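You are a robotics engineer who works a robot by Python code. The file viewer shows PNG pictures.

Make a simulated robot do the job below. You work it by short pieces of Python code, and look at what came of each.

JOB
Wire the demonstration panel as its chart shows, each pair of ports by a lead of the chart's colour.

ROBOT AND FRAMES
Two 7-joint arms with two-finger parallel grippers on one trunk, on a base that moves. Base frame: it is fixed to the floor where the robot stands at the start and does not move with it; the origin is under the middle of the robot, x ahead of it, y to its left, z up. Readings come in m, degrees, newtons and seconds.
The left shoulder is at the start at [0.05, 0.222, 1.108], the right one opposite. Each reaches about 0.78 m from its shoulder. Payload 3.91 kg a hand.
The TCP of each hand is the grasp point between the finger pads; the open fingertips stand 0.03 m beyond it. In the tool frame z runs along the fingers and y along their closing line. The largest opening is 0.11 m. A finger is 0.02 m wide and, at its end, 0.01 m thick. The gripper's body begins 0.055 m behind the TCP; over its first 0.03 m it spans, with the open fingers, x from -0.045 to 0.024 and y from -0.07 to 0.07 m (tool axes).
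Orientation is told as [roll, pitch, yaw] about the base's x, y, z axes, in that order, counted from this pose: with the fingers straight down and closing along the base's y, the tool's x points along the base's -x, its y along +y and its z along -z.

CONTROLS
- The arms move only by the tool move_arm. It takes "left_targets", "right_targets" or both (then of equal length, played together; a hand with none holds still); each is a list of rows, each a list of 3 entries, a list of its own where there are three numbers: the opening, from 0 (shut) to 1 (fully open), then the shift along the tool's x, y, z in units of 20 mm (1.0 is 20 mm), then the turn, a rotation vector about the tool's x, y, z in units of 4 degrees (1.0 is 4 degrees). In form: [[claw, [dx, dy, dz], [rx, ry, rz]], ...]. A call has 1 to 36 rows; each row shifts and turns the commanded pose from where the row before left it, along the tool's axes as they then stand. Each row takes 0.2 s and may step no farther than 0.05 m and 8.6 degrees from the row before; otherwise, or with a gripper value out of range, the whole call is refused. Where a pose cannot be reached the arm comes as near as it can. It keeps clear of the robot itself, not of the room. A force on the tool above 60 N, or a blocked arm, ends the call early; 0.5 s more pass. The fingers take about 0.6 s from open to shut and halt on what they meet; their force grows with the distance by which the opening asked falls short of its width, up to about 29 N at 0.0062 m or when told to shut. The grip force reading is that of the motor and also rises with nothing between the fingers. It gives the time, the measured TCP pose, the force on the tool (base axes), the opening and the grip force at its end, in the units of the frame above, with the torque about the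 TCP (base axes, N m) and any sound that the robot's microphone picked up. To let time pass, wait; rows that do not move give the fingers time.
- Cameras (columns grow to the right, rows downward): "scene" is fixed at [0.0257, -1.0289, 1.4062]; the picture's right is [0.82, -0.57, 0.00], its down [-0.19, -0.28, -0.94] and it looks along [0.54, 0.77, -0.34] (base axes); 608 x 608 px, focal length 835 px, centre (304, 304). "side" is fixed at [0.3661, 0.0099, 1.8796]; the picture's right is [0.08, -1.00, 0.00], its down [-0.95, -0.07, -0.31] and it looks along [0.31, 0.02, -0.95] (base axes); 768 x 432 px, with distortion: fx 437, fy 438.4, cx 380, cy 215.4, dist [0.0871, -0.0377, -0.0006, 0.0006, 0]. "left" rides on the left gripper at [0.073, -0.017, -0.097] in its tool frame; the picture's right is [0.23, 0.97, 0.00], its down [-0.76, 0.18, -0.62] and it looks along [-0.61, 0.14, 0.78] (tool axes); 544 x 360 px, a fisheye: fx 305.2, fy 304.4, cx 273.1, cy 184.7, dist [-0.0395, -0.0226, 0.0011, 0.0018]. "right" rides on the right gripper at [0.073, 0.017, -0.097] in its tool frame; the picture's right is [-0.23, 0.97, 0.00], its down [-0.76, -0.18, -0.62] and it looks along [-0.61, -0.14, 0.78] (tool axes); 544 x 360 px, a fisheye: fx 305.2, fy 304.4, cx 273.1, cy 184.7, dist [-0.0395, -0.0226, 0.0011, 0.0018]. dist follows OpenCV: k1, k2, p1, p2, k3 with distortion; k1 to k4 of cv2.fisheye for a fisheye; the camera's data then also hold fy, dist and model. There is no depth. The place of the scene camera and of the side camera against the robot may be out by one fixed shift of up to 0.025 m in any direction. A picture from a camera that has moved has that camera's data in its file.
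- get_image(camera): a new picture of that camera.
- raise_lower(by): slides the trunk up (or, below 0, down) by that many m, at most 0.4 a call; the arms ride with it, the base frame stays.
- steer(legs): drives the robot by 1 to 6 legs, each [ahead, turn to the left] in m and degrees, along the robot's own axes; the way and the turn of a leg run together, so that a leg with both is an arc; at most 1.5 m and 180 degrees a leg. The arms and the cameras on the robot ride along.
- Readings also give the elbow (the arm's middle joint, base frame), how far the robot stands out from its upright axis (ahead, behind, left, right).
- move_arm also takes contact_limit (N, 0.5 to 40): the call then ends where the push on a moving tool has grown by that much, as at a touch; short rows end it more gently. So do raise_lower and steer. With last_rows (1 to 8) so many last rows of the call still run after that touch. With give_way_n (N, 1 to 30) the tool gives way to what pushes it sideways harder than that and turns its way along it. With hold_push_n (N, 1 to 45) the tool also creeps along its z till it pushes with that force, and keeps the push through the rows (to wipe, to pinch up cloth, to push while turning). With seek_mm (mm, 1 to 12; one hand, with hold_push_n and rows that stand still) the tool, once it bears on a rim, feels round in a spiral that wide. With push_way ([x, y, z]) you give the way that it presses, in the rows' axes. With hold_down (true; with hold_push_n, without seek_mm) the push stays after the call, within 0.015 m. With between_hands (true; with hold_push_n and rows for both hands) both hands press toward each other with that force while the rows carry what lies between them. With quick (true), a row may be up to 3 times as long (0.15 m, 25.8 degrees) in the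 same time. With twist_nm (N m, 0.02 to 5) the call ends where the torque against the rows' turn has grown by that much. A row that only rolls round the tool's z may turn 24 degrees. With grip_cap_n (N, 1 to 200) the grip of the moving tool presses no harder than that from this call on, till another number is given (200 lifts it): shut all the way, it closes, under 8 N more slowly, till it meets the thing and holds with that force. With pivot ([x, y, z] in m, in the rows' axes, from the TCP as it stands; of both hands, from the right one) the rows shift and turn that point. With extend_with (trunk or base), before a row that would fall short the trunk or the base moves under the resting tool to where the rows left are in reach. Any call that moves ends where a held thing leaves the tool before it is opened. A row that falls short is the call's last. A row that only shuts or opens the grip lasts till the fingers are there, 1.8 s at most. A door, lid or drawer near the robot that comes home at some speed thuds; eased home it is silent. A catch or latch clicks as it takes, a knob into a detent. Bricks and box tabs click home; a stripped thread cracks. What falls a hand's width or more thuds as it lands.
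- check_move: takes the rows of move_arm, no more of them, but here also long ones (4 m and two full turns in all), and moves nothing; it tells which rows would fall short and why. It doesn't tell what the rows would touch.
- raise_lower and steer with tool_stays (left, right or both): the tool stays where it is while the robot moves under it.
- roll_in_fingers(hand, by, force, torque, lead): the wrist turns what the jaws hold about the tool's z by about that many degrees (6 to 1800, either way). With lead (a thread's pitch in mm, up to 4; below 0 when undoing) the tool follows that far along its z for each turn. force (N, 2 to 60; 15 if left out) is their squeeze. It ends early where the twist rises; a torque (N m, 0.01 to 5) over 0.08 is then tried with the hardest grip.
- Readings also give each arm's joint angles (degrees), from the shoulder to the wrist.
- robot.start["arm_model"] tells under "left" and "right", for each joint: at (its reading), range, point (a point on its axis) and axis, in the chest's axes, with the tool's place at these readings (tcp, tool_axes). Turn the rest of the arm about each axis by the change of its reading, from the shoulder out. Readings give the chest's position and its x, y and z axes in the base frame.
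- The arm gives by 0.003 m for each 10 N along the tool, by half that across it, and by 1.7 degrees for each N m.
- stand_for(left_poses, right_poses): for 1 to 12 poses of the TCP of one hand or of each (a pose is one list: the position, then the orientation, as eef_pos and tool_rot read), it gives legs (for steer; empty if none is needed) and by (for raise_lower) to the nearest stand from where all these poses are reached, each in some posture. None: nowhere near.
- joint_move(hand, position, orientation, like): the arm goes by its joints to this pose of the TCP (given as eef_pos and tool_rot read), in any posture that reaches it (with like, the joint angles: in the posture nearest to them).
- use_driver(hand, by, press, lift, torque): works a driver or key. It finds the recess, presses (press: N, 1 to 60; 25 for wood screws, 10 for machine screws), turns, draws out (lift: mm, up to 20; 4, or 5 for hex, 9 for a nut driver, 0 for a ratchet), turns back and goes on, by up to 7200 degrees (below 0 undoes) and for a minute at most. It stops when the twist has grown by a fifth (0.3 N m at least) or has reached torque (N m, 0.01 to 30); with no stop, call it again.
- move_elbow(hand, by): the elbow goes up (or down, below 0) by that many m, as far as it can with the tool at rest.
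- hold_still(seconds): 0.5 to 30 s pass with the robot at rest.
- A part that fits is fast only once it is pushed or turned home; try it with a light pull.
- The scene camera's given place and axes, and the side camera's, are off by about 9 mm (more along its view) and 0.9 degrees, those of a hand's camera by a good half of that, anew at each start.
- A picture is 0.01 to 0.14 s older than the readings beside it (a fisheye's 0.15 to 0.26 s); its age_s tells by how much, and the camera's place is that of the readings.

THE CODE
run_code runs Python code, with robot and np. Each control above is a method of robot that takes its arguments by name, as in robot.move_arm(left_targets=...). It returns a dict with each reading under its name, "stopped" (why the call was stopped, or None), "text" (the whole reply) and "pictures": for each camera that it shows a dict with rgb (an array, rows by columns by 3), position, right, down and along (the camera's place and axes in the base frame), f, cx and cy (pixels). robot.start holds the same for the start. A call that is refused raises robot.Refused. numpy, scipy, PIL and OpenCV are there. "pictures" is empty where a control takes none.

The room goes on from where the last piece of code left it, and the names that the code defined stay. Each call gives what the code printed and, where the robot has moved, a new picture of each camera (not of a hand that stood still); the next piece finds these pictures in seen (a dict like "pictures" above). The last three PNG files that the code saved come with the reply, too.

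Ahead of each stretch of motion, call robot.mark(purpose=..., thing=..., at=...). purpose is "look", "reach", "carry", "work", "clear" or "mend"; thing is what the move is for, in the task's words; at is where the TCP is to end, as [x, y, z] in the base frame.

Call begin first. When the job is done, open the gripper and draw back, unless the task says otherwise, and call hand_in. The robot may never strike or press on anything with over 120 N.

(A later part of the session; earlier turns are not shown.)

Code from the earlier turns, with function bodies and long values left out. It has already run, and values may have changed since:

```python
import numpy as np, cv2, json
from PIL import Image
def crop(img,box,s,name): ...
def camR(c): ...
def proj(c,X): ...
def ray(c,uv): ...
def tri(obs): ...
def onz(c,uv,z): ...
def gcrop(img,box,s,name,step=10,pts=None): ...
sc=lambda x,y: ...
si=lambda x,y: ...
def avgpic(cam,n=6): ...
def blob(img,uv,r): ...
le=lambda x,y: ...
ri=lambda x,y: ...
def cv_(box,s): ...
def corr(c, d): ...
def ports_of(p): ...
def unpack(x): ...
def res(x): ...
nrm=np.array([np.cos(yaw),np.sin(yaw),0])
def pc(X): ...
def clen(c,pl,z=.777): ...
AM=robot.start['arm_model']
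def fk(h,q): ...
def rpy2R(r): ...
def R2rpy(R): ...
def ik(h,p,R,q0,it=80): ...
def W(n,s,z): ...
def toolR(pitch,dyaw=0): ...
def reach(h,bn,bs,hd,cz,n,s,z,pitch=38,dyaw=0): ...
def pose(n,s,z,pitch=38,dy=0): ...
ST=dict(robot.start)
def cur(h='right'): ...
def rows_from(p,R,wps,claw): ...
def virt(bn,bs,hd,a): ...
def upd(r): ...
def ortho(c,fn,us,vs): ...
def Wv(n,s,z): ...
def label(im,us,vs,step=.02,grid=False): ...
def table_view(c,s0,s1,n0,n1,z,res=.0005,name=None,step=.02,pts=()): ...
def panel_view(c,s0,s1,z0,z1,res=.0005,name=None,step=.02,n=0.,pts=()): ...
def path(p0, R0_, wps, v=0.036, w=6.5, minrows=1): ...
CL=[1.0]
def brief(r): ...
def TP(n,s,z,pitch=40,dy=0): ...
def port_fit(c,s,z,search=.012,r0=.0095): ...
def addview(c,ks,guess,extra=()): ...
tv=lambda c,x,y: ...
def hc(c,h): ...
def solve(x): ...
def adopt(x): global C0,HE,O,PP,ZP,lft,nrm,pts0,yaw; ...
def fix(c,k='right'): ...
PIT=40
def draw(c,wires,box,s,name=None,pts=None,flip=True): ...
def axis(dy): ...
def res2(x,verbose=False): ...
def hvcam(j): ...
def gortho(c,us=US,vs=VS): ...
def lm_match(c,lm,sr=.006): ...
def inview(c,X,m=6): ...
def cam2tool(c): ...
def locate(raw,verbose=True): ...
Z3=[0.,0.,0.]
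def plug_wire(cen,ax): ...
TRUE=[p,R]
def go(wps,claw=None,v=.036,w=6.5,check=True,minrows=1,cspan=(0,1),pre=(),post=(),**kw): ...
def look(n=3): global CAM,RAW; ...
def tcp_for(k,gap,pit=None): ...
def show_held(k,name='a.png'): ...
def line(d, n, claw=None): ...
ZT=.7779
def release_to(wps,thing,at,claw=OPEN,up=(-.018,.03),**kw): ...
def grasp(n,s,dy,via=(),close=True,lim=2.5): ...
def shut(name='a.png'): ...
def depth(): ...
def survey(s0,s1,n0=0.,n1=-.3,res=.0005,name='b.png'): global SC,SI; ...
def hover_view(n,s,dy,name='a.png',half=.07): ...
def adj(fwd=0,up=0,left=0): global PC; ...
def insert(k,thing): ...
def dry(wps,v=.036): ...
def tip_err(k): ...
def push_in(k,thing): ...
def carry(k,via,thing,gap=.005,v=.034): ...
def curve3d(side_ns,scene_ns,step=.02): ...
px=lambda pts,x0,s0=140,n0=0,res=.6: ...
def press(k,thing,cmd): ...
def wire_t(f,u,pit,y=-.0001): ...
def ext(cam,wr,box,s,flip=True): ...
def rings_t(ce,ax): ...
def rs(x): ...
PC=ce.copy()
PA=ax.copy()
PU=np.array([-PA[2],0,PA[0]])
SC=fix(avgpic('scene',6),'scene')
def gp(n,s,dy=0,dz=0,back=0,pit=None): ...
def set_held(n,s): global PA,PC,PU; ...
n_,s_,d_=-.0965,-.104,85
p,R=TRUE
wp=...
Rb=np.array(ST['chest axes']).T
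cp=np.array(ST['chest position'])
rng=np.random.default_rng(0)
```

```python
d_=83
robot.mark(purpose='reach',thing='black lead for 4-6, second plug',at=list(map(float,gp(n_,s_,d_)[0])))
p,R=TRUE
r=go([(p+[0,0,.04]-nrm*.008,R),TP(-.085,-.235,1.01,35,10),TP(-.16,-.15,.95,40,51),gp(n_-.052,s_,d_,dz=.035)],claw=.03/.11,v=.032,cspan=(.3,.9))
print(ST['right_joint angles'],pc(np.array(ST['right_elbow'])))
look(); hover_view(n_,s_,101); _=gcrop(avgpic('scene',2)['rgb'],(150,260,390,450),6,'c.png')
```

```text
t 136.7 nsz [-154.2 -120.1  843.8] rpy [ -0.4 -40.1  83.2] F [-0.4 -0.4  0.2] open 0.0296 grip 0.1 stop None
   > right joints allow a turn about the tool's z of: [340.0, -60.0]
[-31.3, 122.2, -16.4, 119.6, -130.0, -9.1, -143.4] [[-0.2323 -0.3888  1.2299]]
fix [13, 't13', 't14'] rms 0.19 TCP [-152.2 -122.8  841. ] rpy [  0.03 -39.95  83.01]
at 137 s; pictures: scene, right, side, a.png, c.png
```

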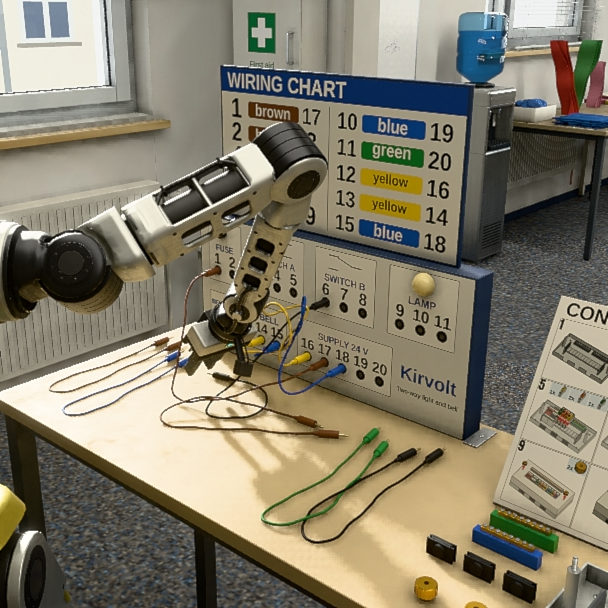

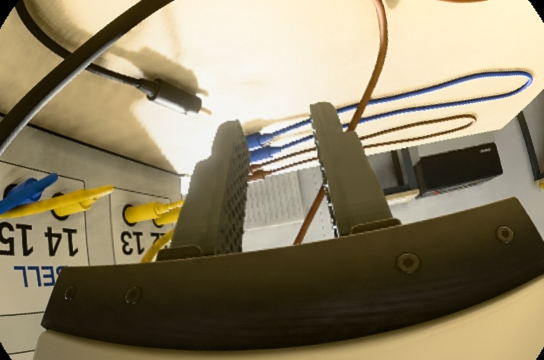

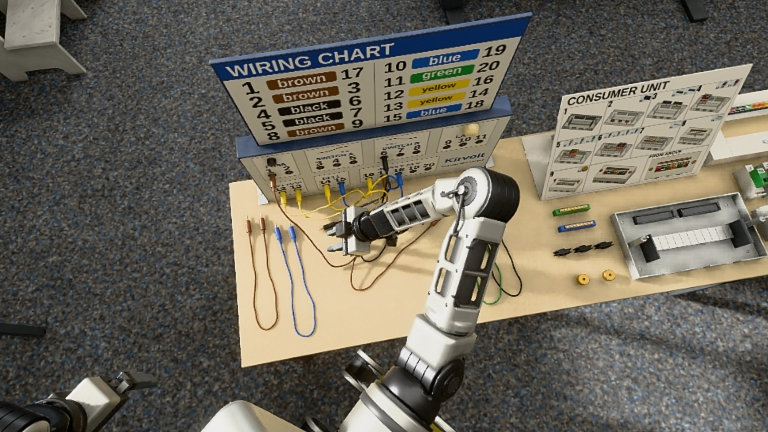

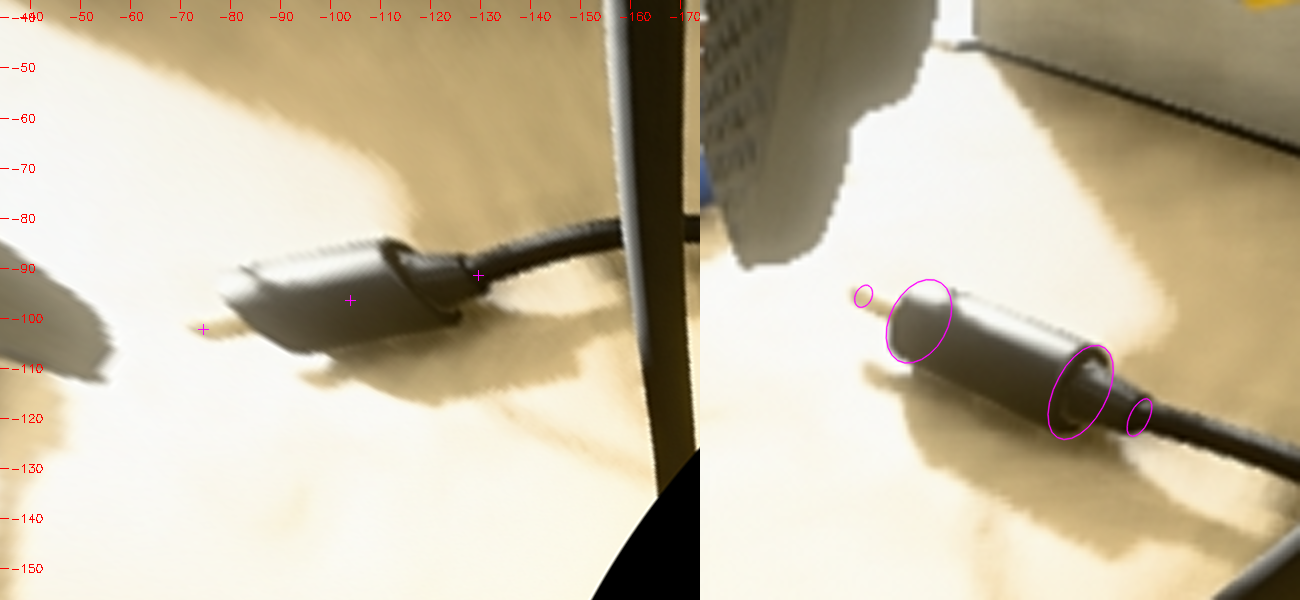

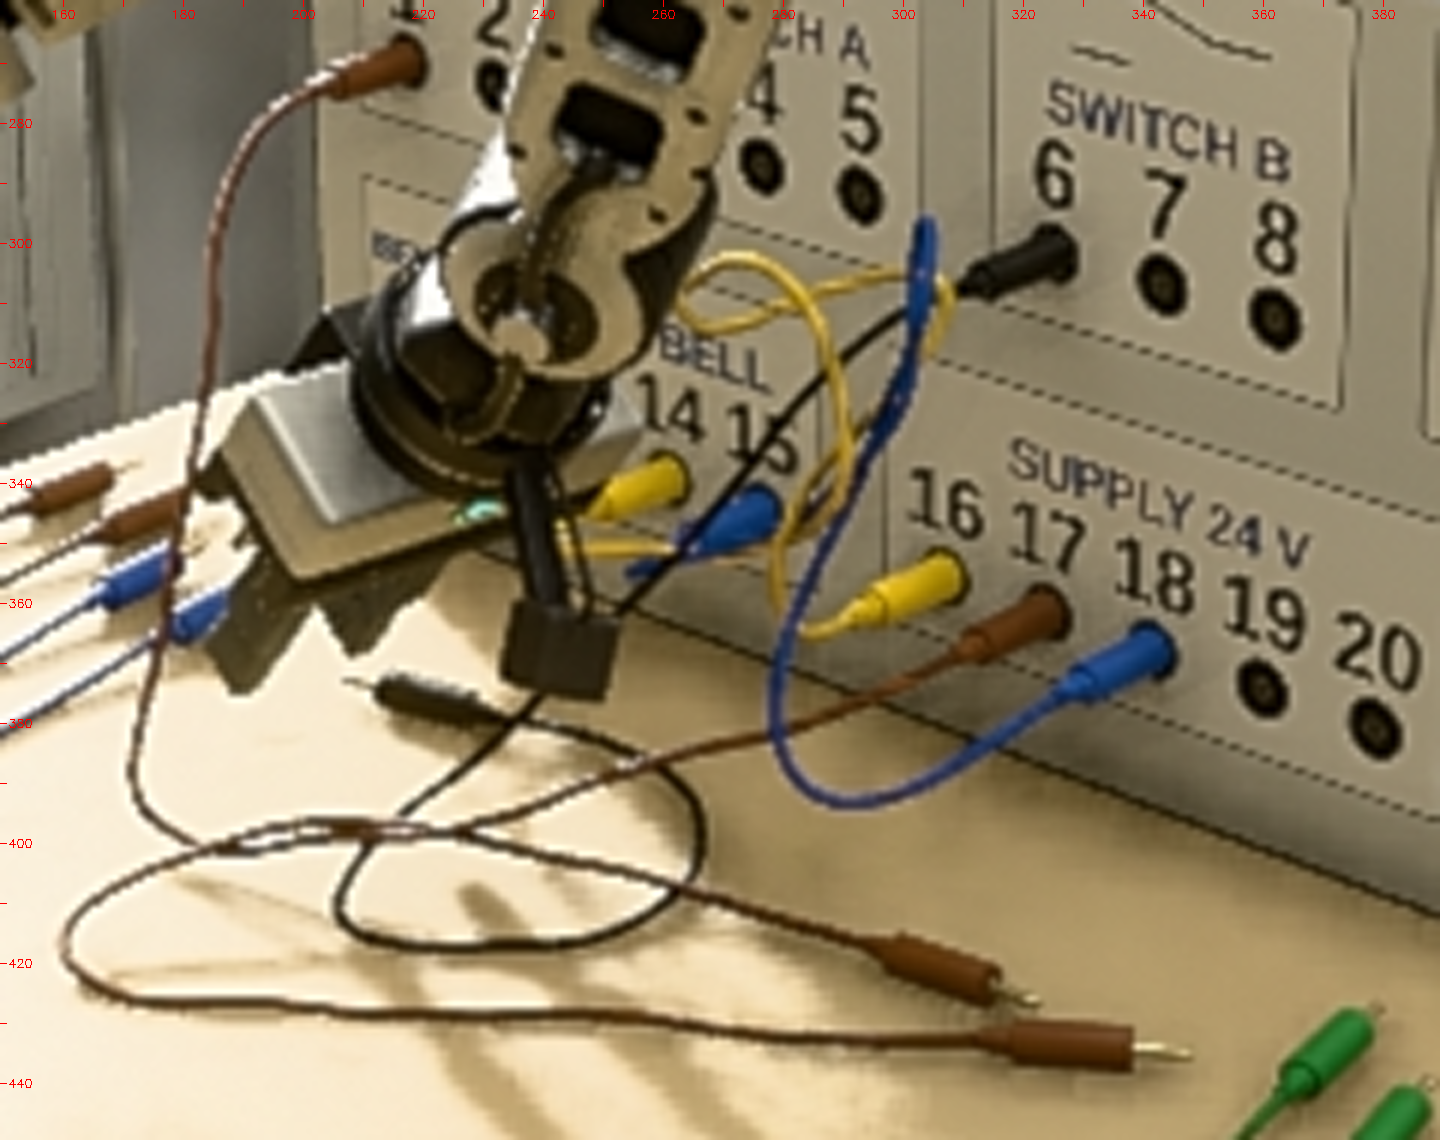

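```python
n_,s_,d_=-.0963,-.1035,86
wp=[gp(n_-.025,s_,85,dz=.022),gp(n_-.004,s_,d_,dz=.017),gp(n_,s_,d_,dz=.010),gp(n_,s_,d_,dz=-.0035)]
r=go(wp,v=.006,contact_limit=3)
look(2); _=draw(CAM,[],(130,20,430,220),4,'a.png'); _=gcrop(avgpic('scene',2)['rgb'],(150,260,390,450),6,'c.png')
```

```text
t 140.6 nsz [ -97.4 -119.6  809.5] rpy [ -0.4 -40.   85.8] F [-1.5 -0.5  1.2] open 0.0296 grip 0.0 stop stopped in row 15 (right hand): the force on the tool changed by as much as was asked; the commanded pose now lies on the row's line, as far along as the tool got
   > right joints allow a turn about the tool's z of: [330.0, -50.0]
   > stopped in row 15 (right hand): the force on the tool changed by as much as was asked; the commanded pose now lies on the row's line, as far along as the tool got
fix [15] rms 0.08 TCP [ -96.8 -123.2  806.8] rpy [ -0.16 -39.87  85.65]
at 141 s; pictures: scene, right, side, a.png, c.png
```

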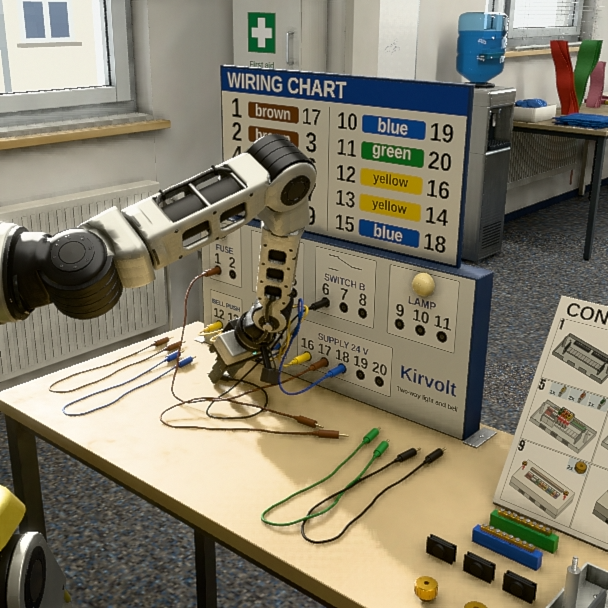

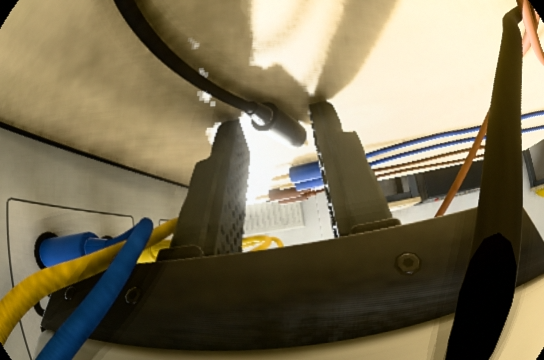

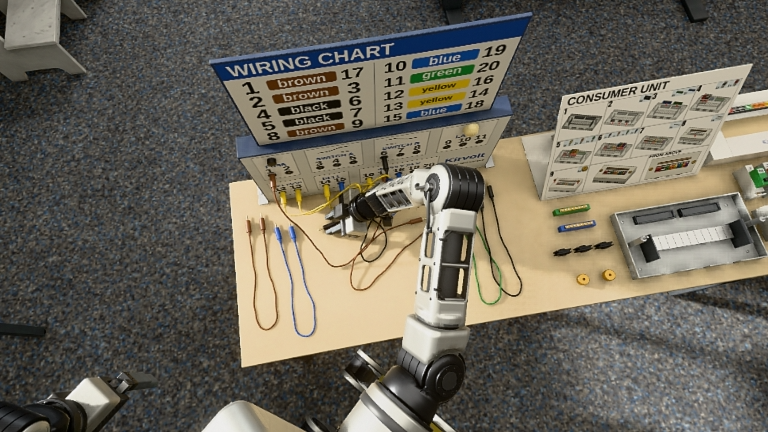

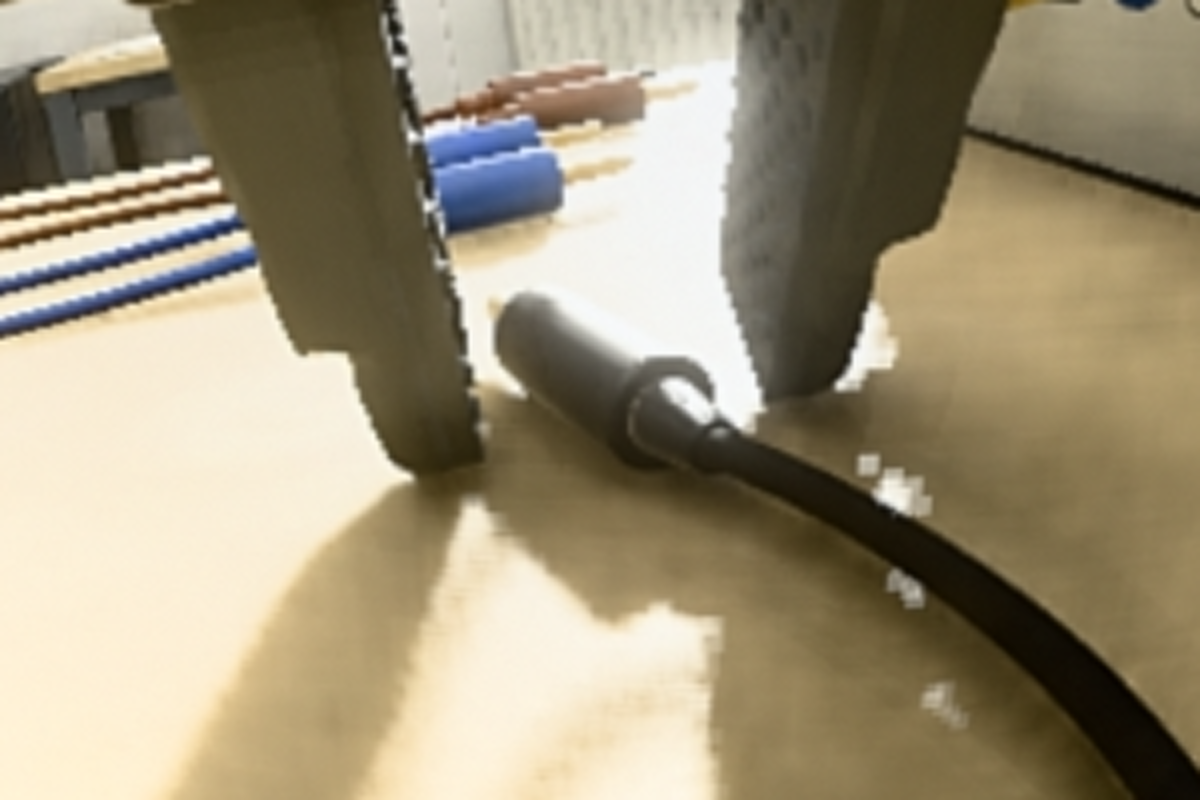

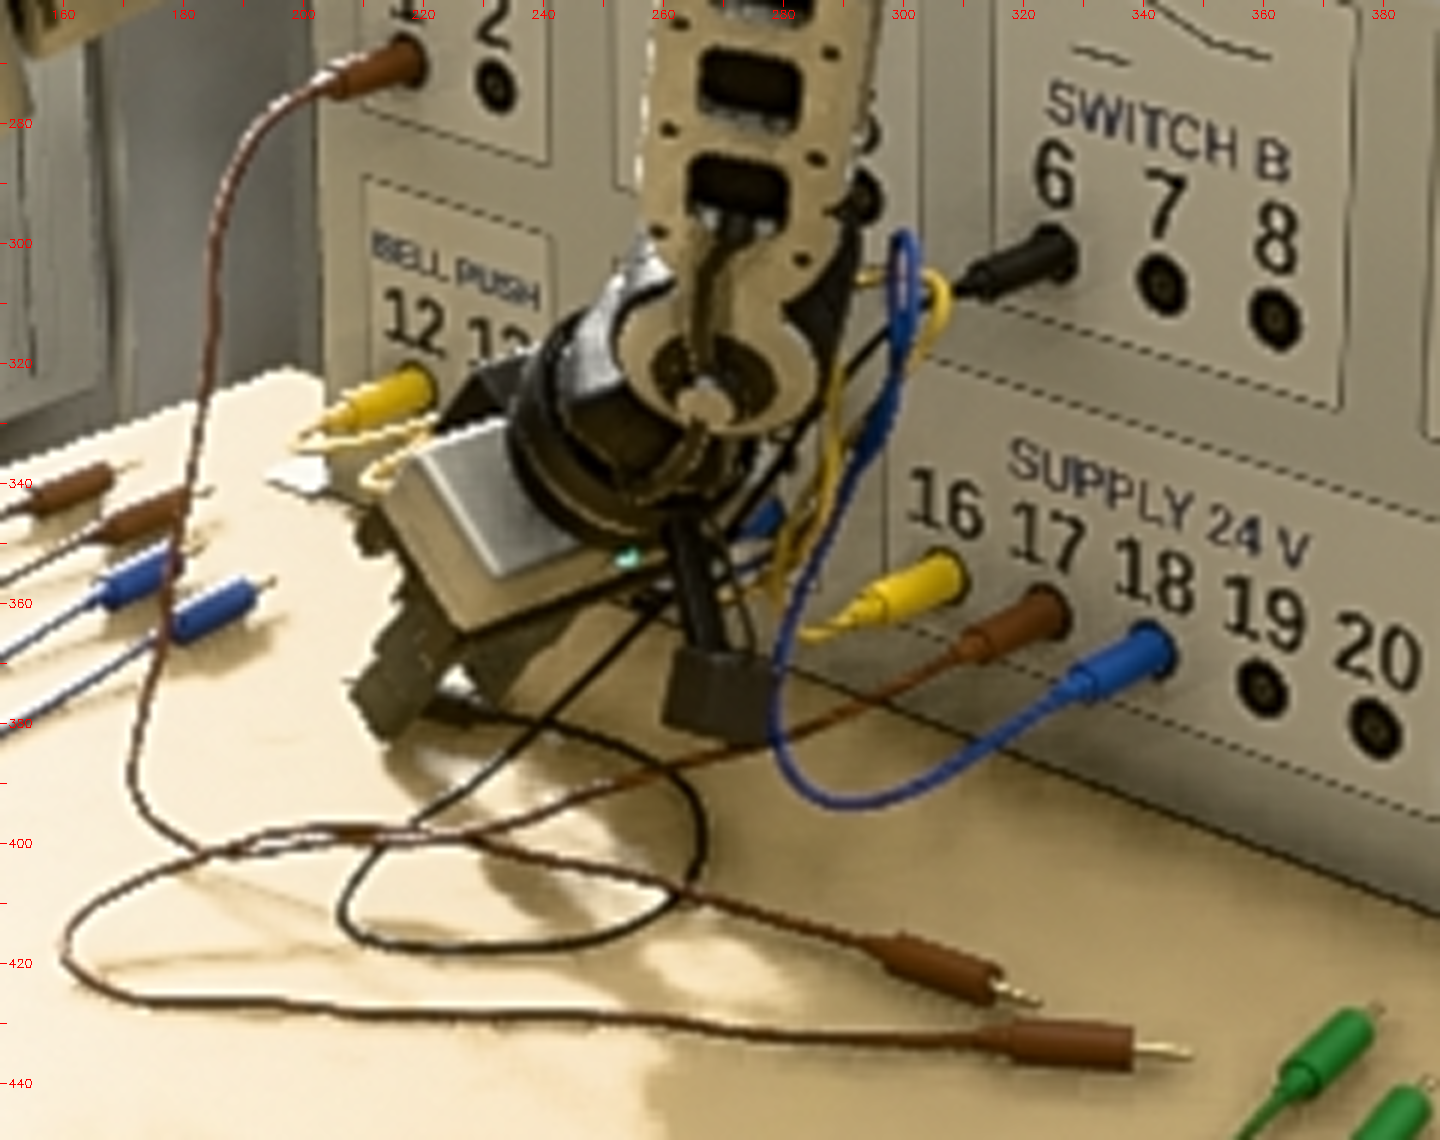

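```python
def shut(n,s,name='a.png'):
    r=upd(robot.move_arm(right_targets=[[0.,Z3,Z3]])); CL[0]=0.; brief(r); look(3); set_held(n,s)
    p,R=TRUE; draw(CAM,plug_wire(p+R@PC,R@PA),(190,60,370,220),6,name)
shut(n_,s_)
```

```text
t 141.2 nsz [ -98.3 -121.3  811.7] rpy [ -0.5 -40.2  86.3] F [ 0.1 -0.4  2.9] open 0.0118 grip 28.6 stop None
   > right joints allow a turn about the tool's z of: [330.0, -50.0]
no landmarks
held: fwd 16.2 up -23.9 pitch 40.07
at 141 s; pictures: scene, right, side, a.png
```

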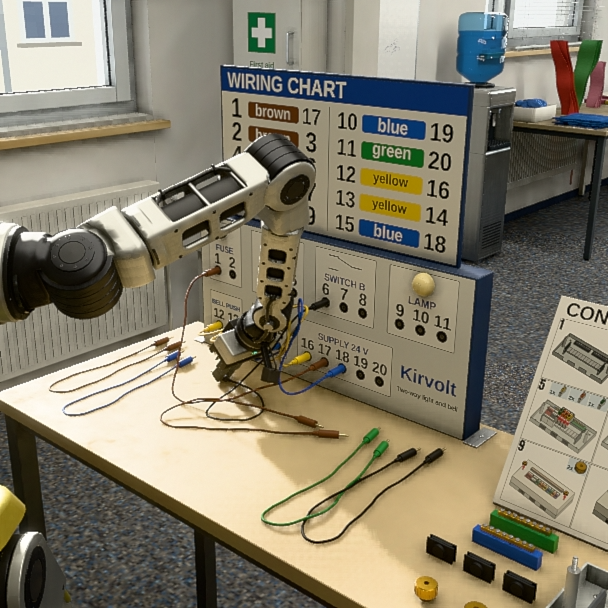

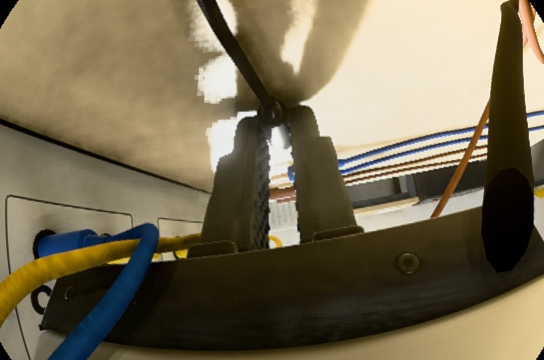

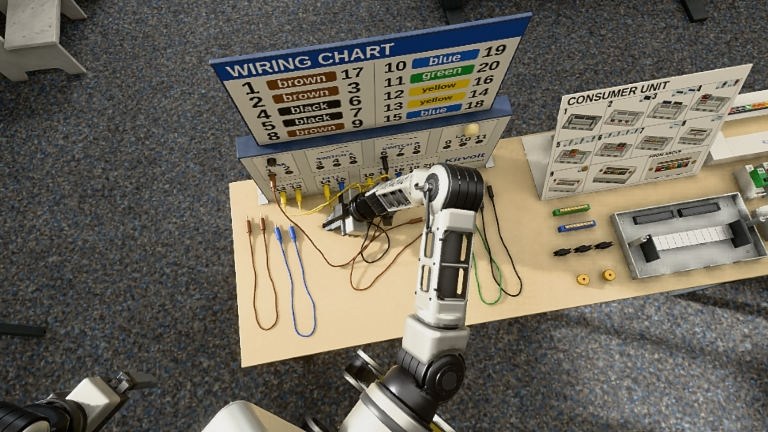

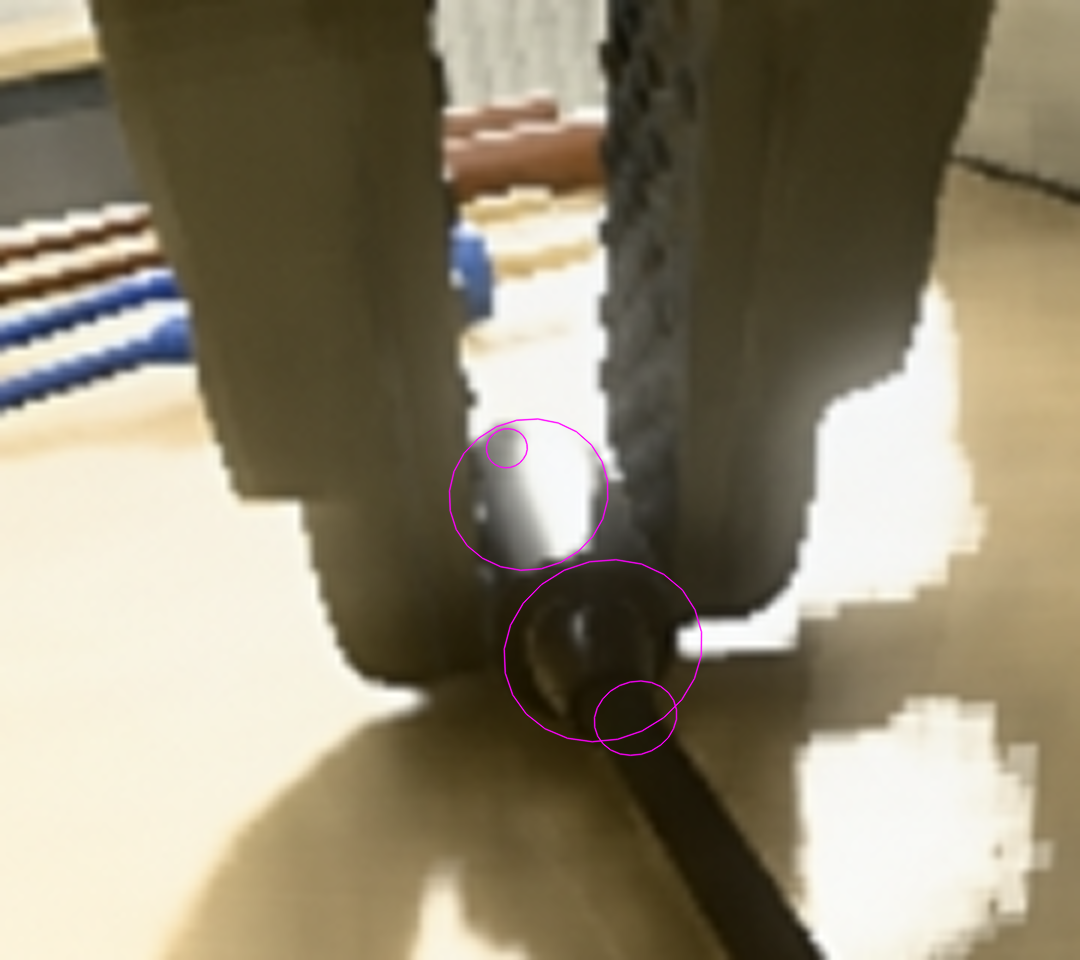

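```python
RAW=avgpic('right',6); c=dict(CAM); c['rgb']=(np.clip(RAW['rgb']/255.,0,1)**.45*255).astype(np.uint8); p,R=TRUE
a=draw(c,[],(240,90,320,180),9)
ce,ax=wire_t(.021,-.0257,0); b=draw(c,plug_wire(p+R@ce,R@ax),(240,90,320,180),9)
Image.fromarray(np.hstack([a,b])).save('a.png')
```

```text
at 141 s; pictures: a.png
```

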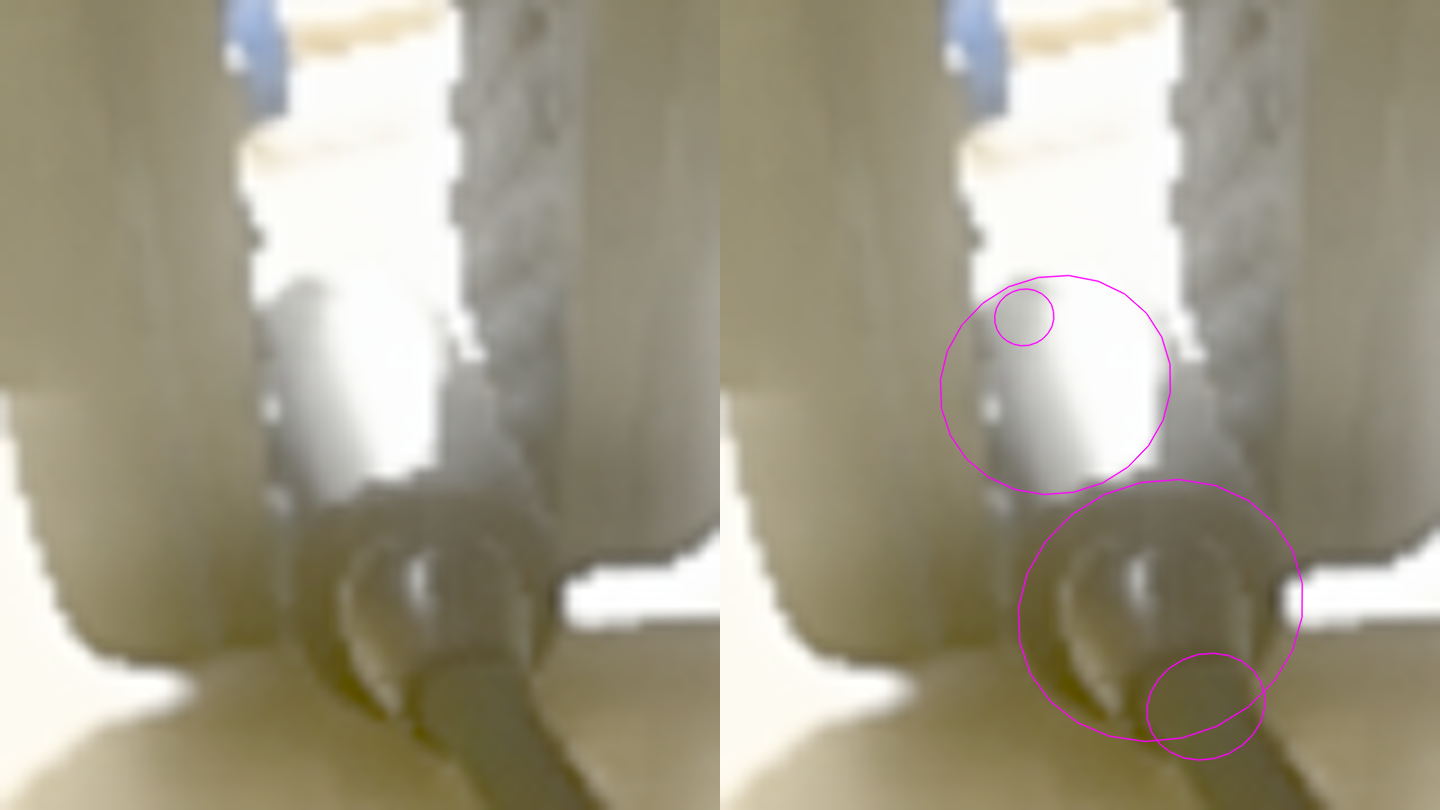

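```python
look(4)
p,R=TRUE
print(pc(p)[0]*1e3)
ims=[]
for f,u,pit in [(.018,-.0239,0),(.022,-.026,0)]:
    c,a=wire_t(f,u,pit)
    ims.append(draw(CAM,plug_wire(p+R@c,R@a),(200,70,360,220),5))
Image.fromarray(np.hstack(ims)).save('a.png')
Image.fromarray(RAW['rgb'].astype(np.uint8)).resize((1088,720),Image.LANCZOS).save('b.png')
```

```text
no landmarks
[ -97.486  -119.6572  810.6831]
at 141 s; pictures: a.png, b.png
```

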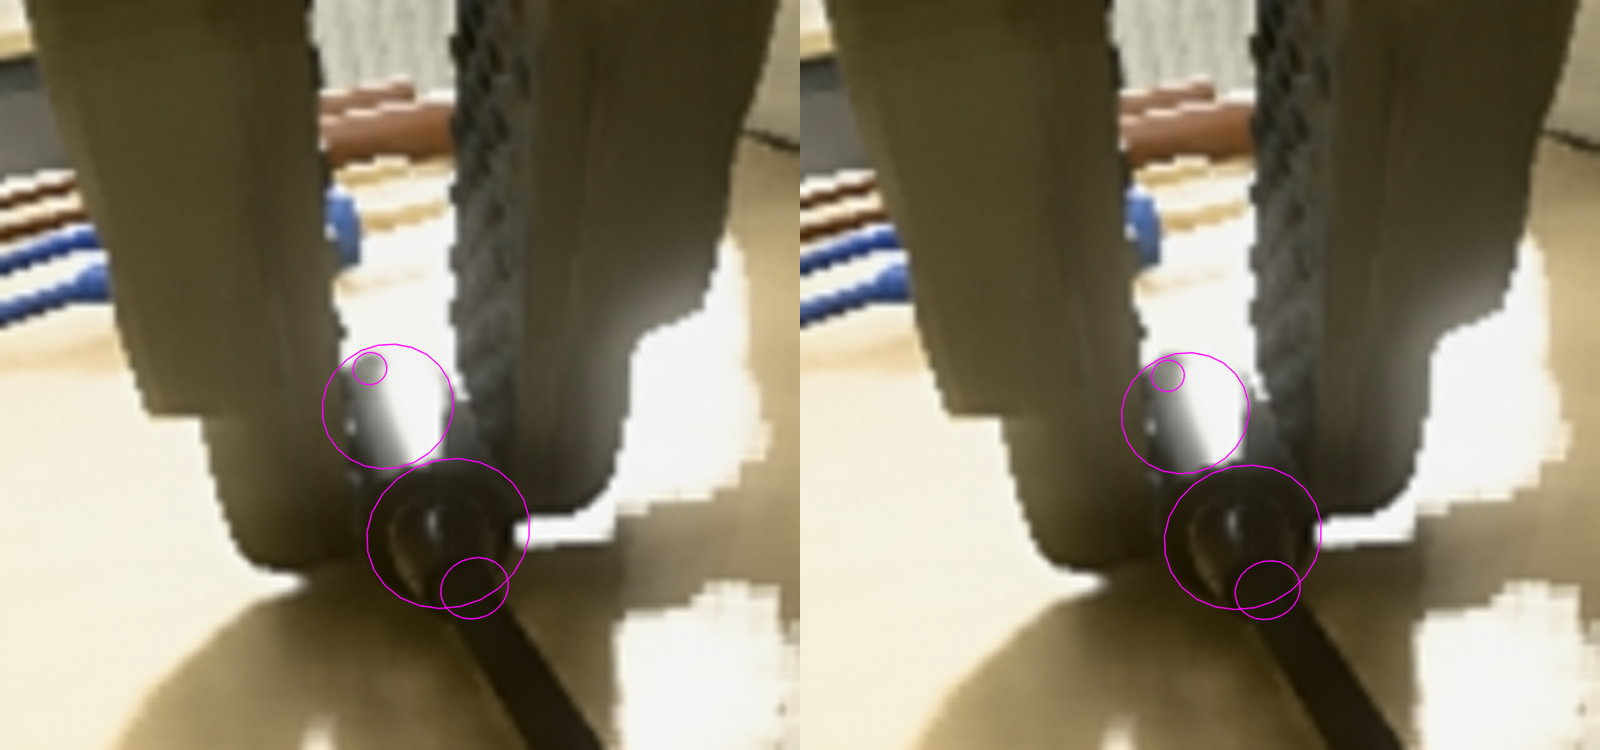

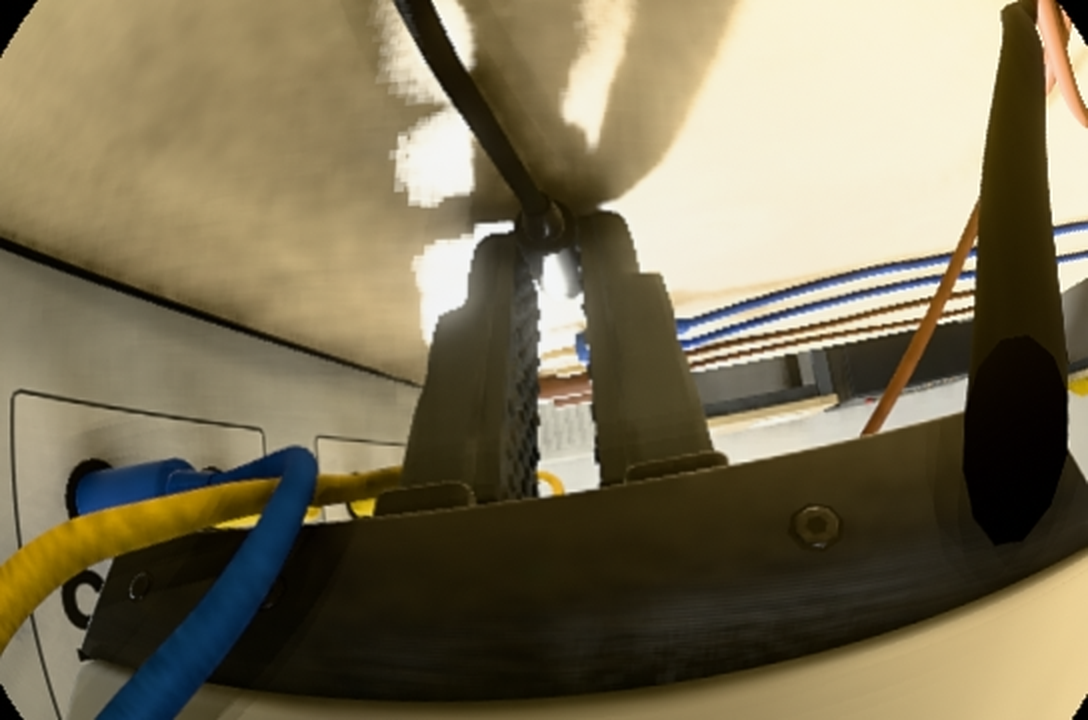

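```python
SC=fix(avgpic('scene',2),'scene'); SI=fix(avgpic('side',2),'side')
Image.fromarray(SC['rgb'].astype(np.uint8)).resize((1216,1216),Image.LANCZOS).save('a.png')
Image.fromarray(SI['rgb'].astype(np.uint8)).resize((1536,864),Image.LANCZOS).save('b.png')
```

```text
at 141 s; pictures: a.png, b.png
```

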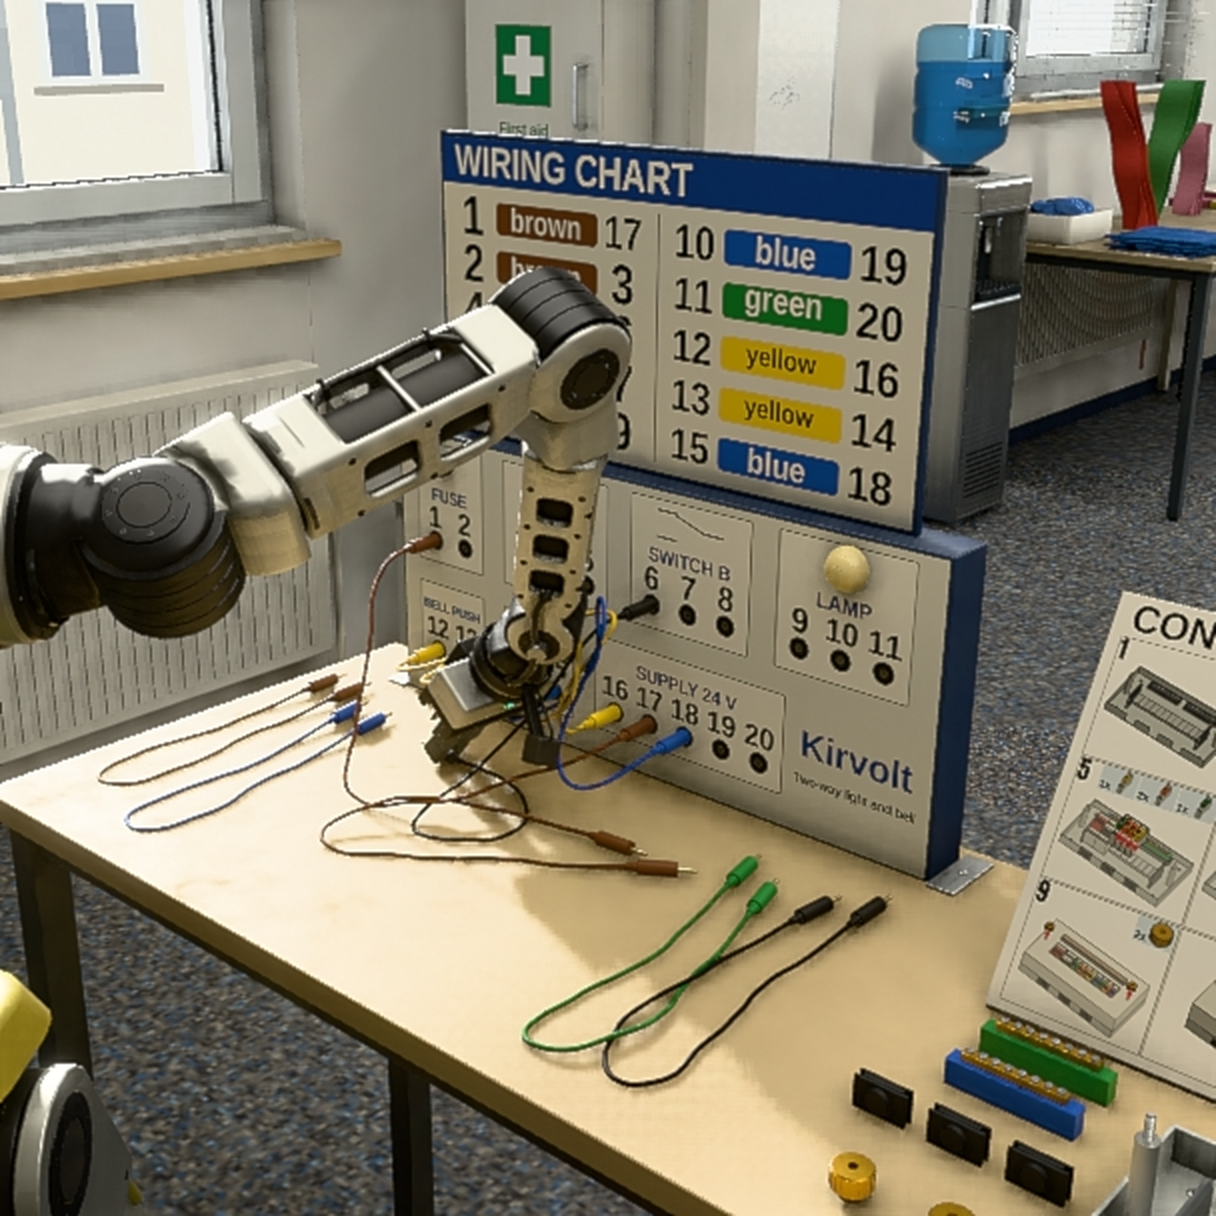

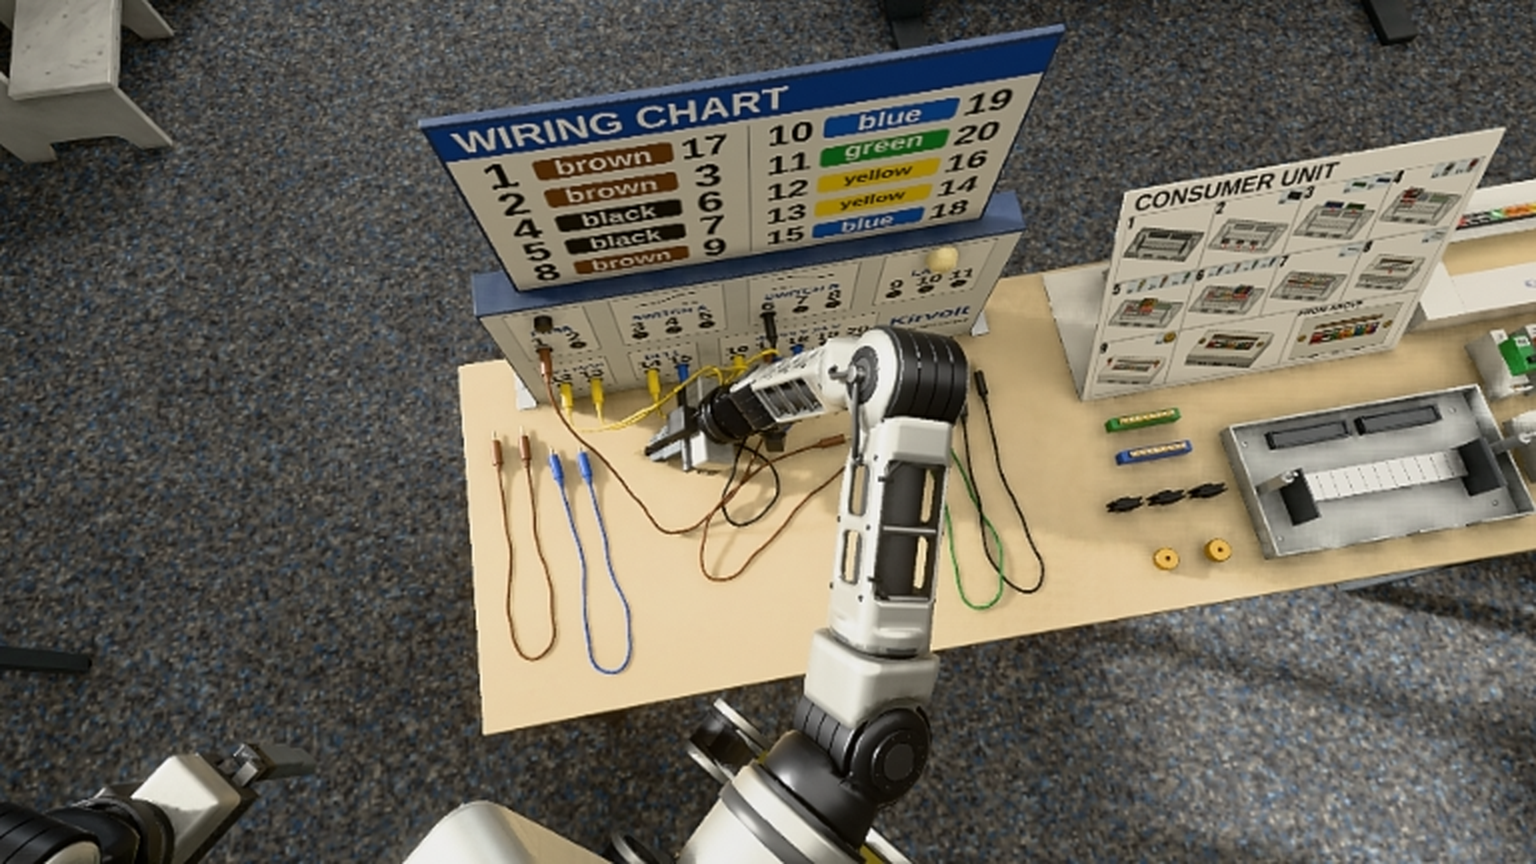

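```python
PC=wire_t(.020,-.025,0)[0]
wps=[TP(-.103,-.120,.824,40,86),TP(-.140,-.118,.850,40,76),TP(-.150,-.125,.905,40,50),TP(-.135,-.140,.960,40,22)]
print(dry(wps,.03)); print(dry(wps+[TP(-.095,-.152,.978,40,3),tcp_for(4,.006)],.03))
print(pc(tcp_for(4,.006)[0]))
```

```text
every row is in reach
every row is in reach
[[-0.056  -0.1532  0.9658]]
at 141 s; pictures: scene, side
```

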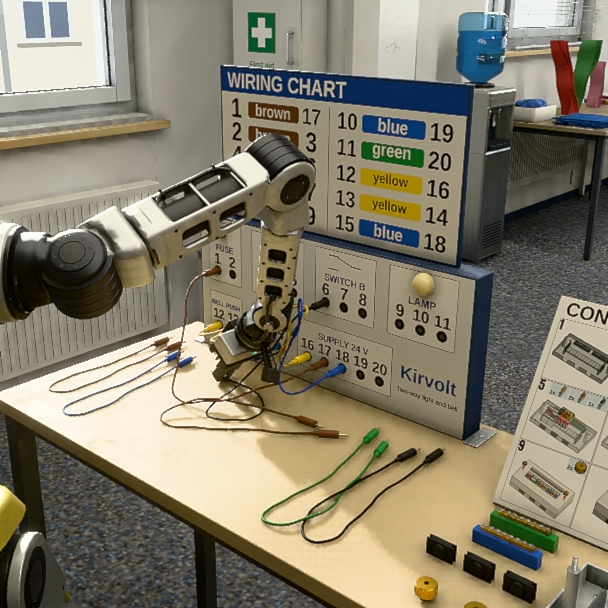

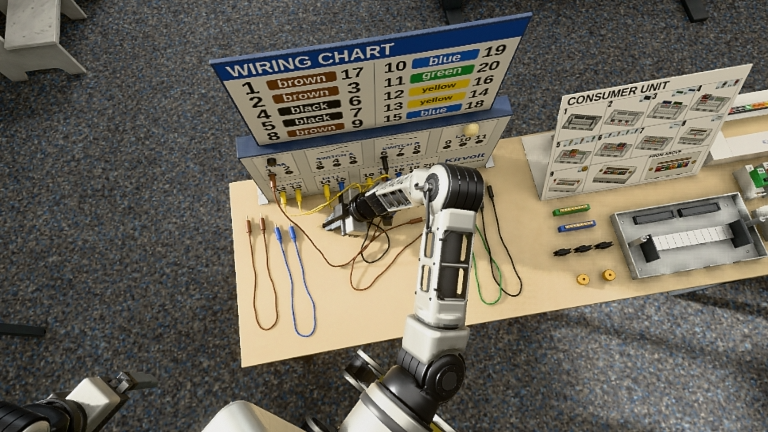

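```python
robot.mark(purpose='carry',thing='second plug of the black lead to port 4',at=list(map(float,tcp_for(4,-.014)[0])))
r=go(wps+[TP(-.105,-.150,.976,40,6)],v=.028)
look(); show_held(4); print(ST['right_joint angles'])
```

```text
t 144.7 nsz [-104.3 -150.1  973.4] rpy [  0.2 -39.8   5.5] F [-0.1  0.5  0.1] open 0.0118 grip 28.7 stop None
   > right joints allow a turn about the tool's z of: [260.0, -110.0]
fix [1, 2, 4, 6, 7, 8, 9, 10, 12, 13, 17, 18, 19, 20, 't1', 't2', 't4', 't6', 't7', 't8', 't9', 't10', 't12', 't13', 't14', 't17', 't20', 't23', 't29'] rms 0.09 TCP [-105.5 -150.4  972. ] rpy [  0.5  -39.9    5.75]
tip n -55.8, off s 8.2 z 6.0
[-17.0, 109.3, 12.6, 133.4, -121.7, 72.7, -84.7]
at 145 s; pictures: scene, right, side, a.png
```

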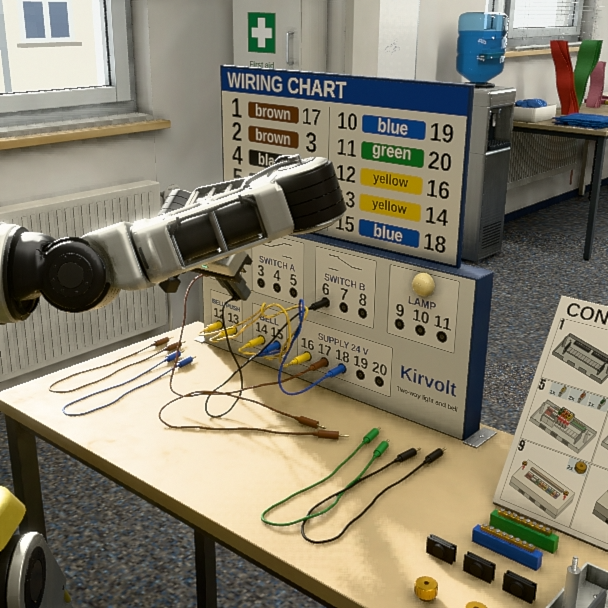

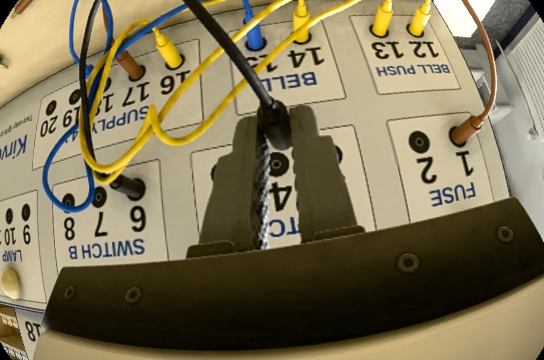

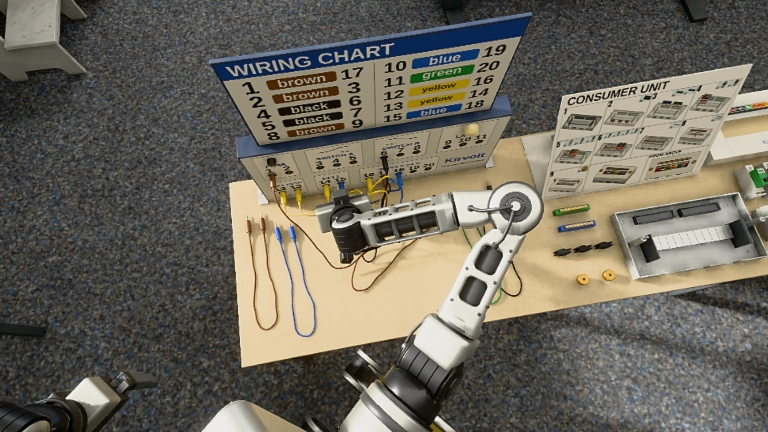

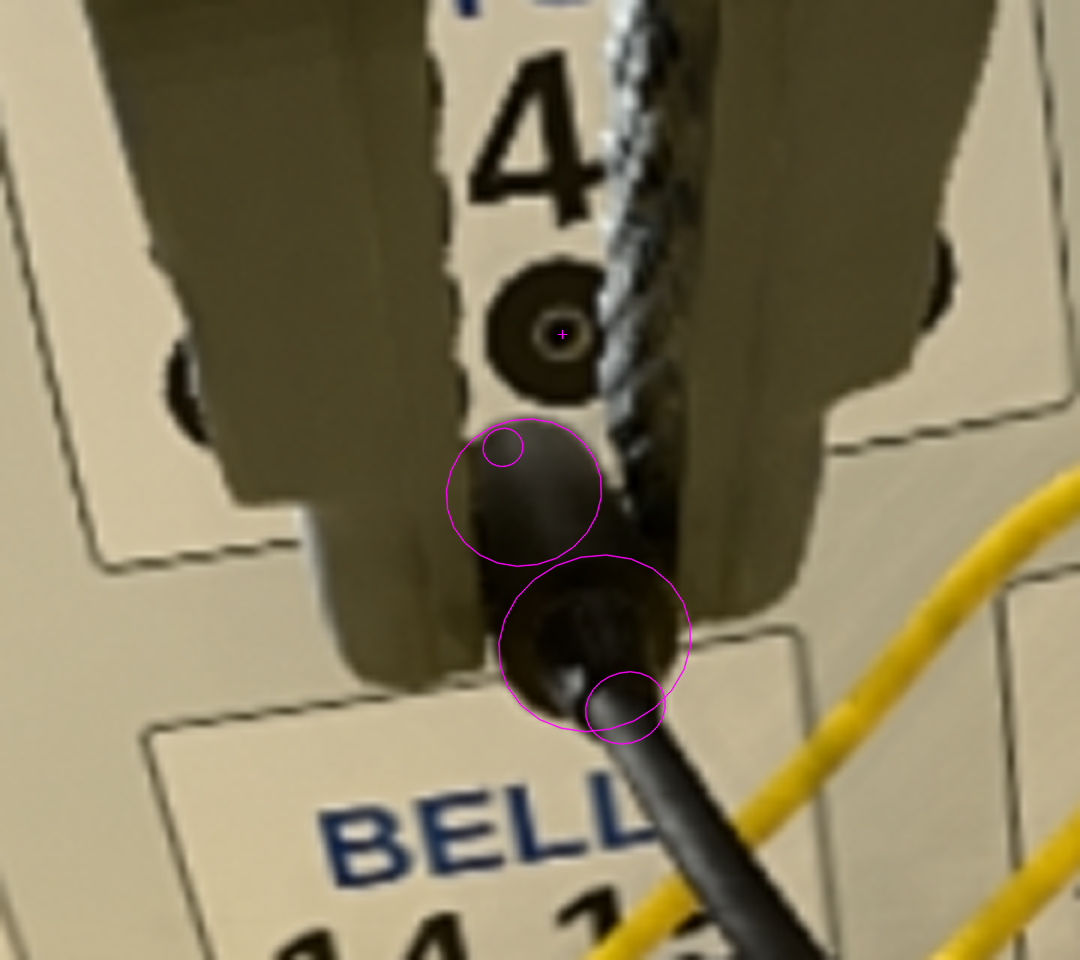

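```python
print(pc(np.array(ST['right_elbow'])))
look(5); p,R=TRUE
CG=dict(CAM); CG['rgb']=(255*(np.clip(CAM['rgb'],0,255)/255.)**.55).astype(np.uint8)
ims=[]
for f,u,pit in [(.023,-.0258,0),(.025,-.0266,0),(.022,-.0252,-2)]:
    c,a=wire_t(f,u,pit)
    ims.append(draw(CG,plug_wire(p+R@c,R@a),(250,115,315,195),9))
Image.fromarray(np.hstack(ims)).save('a.png')
```

```text
[[-0.2533 -0.4399  1.1971]]
fix [1, 2, 4, 6, 7, 8, 9, 10, 12, 13, 17, 18, 19, 20, 't1', 't2', 't4', 't6', 't7', 't8', 't9', 't10', 't12', 't13', 't14', 't17', 't20', 't23', 't29'] rms 0.09 TCP [-105.5 -150.4  972. ] rpy [  0.5  -39.9    5.75]
at 145 s; pictures: a.png
```

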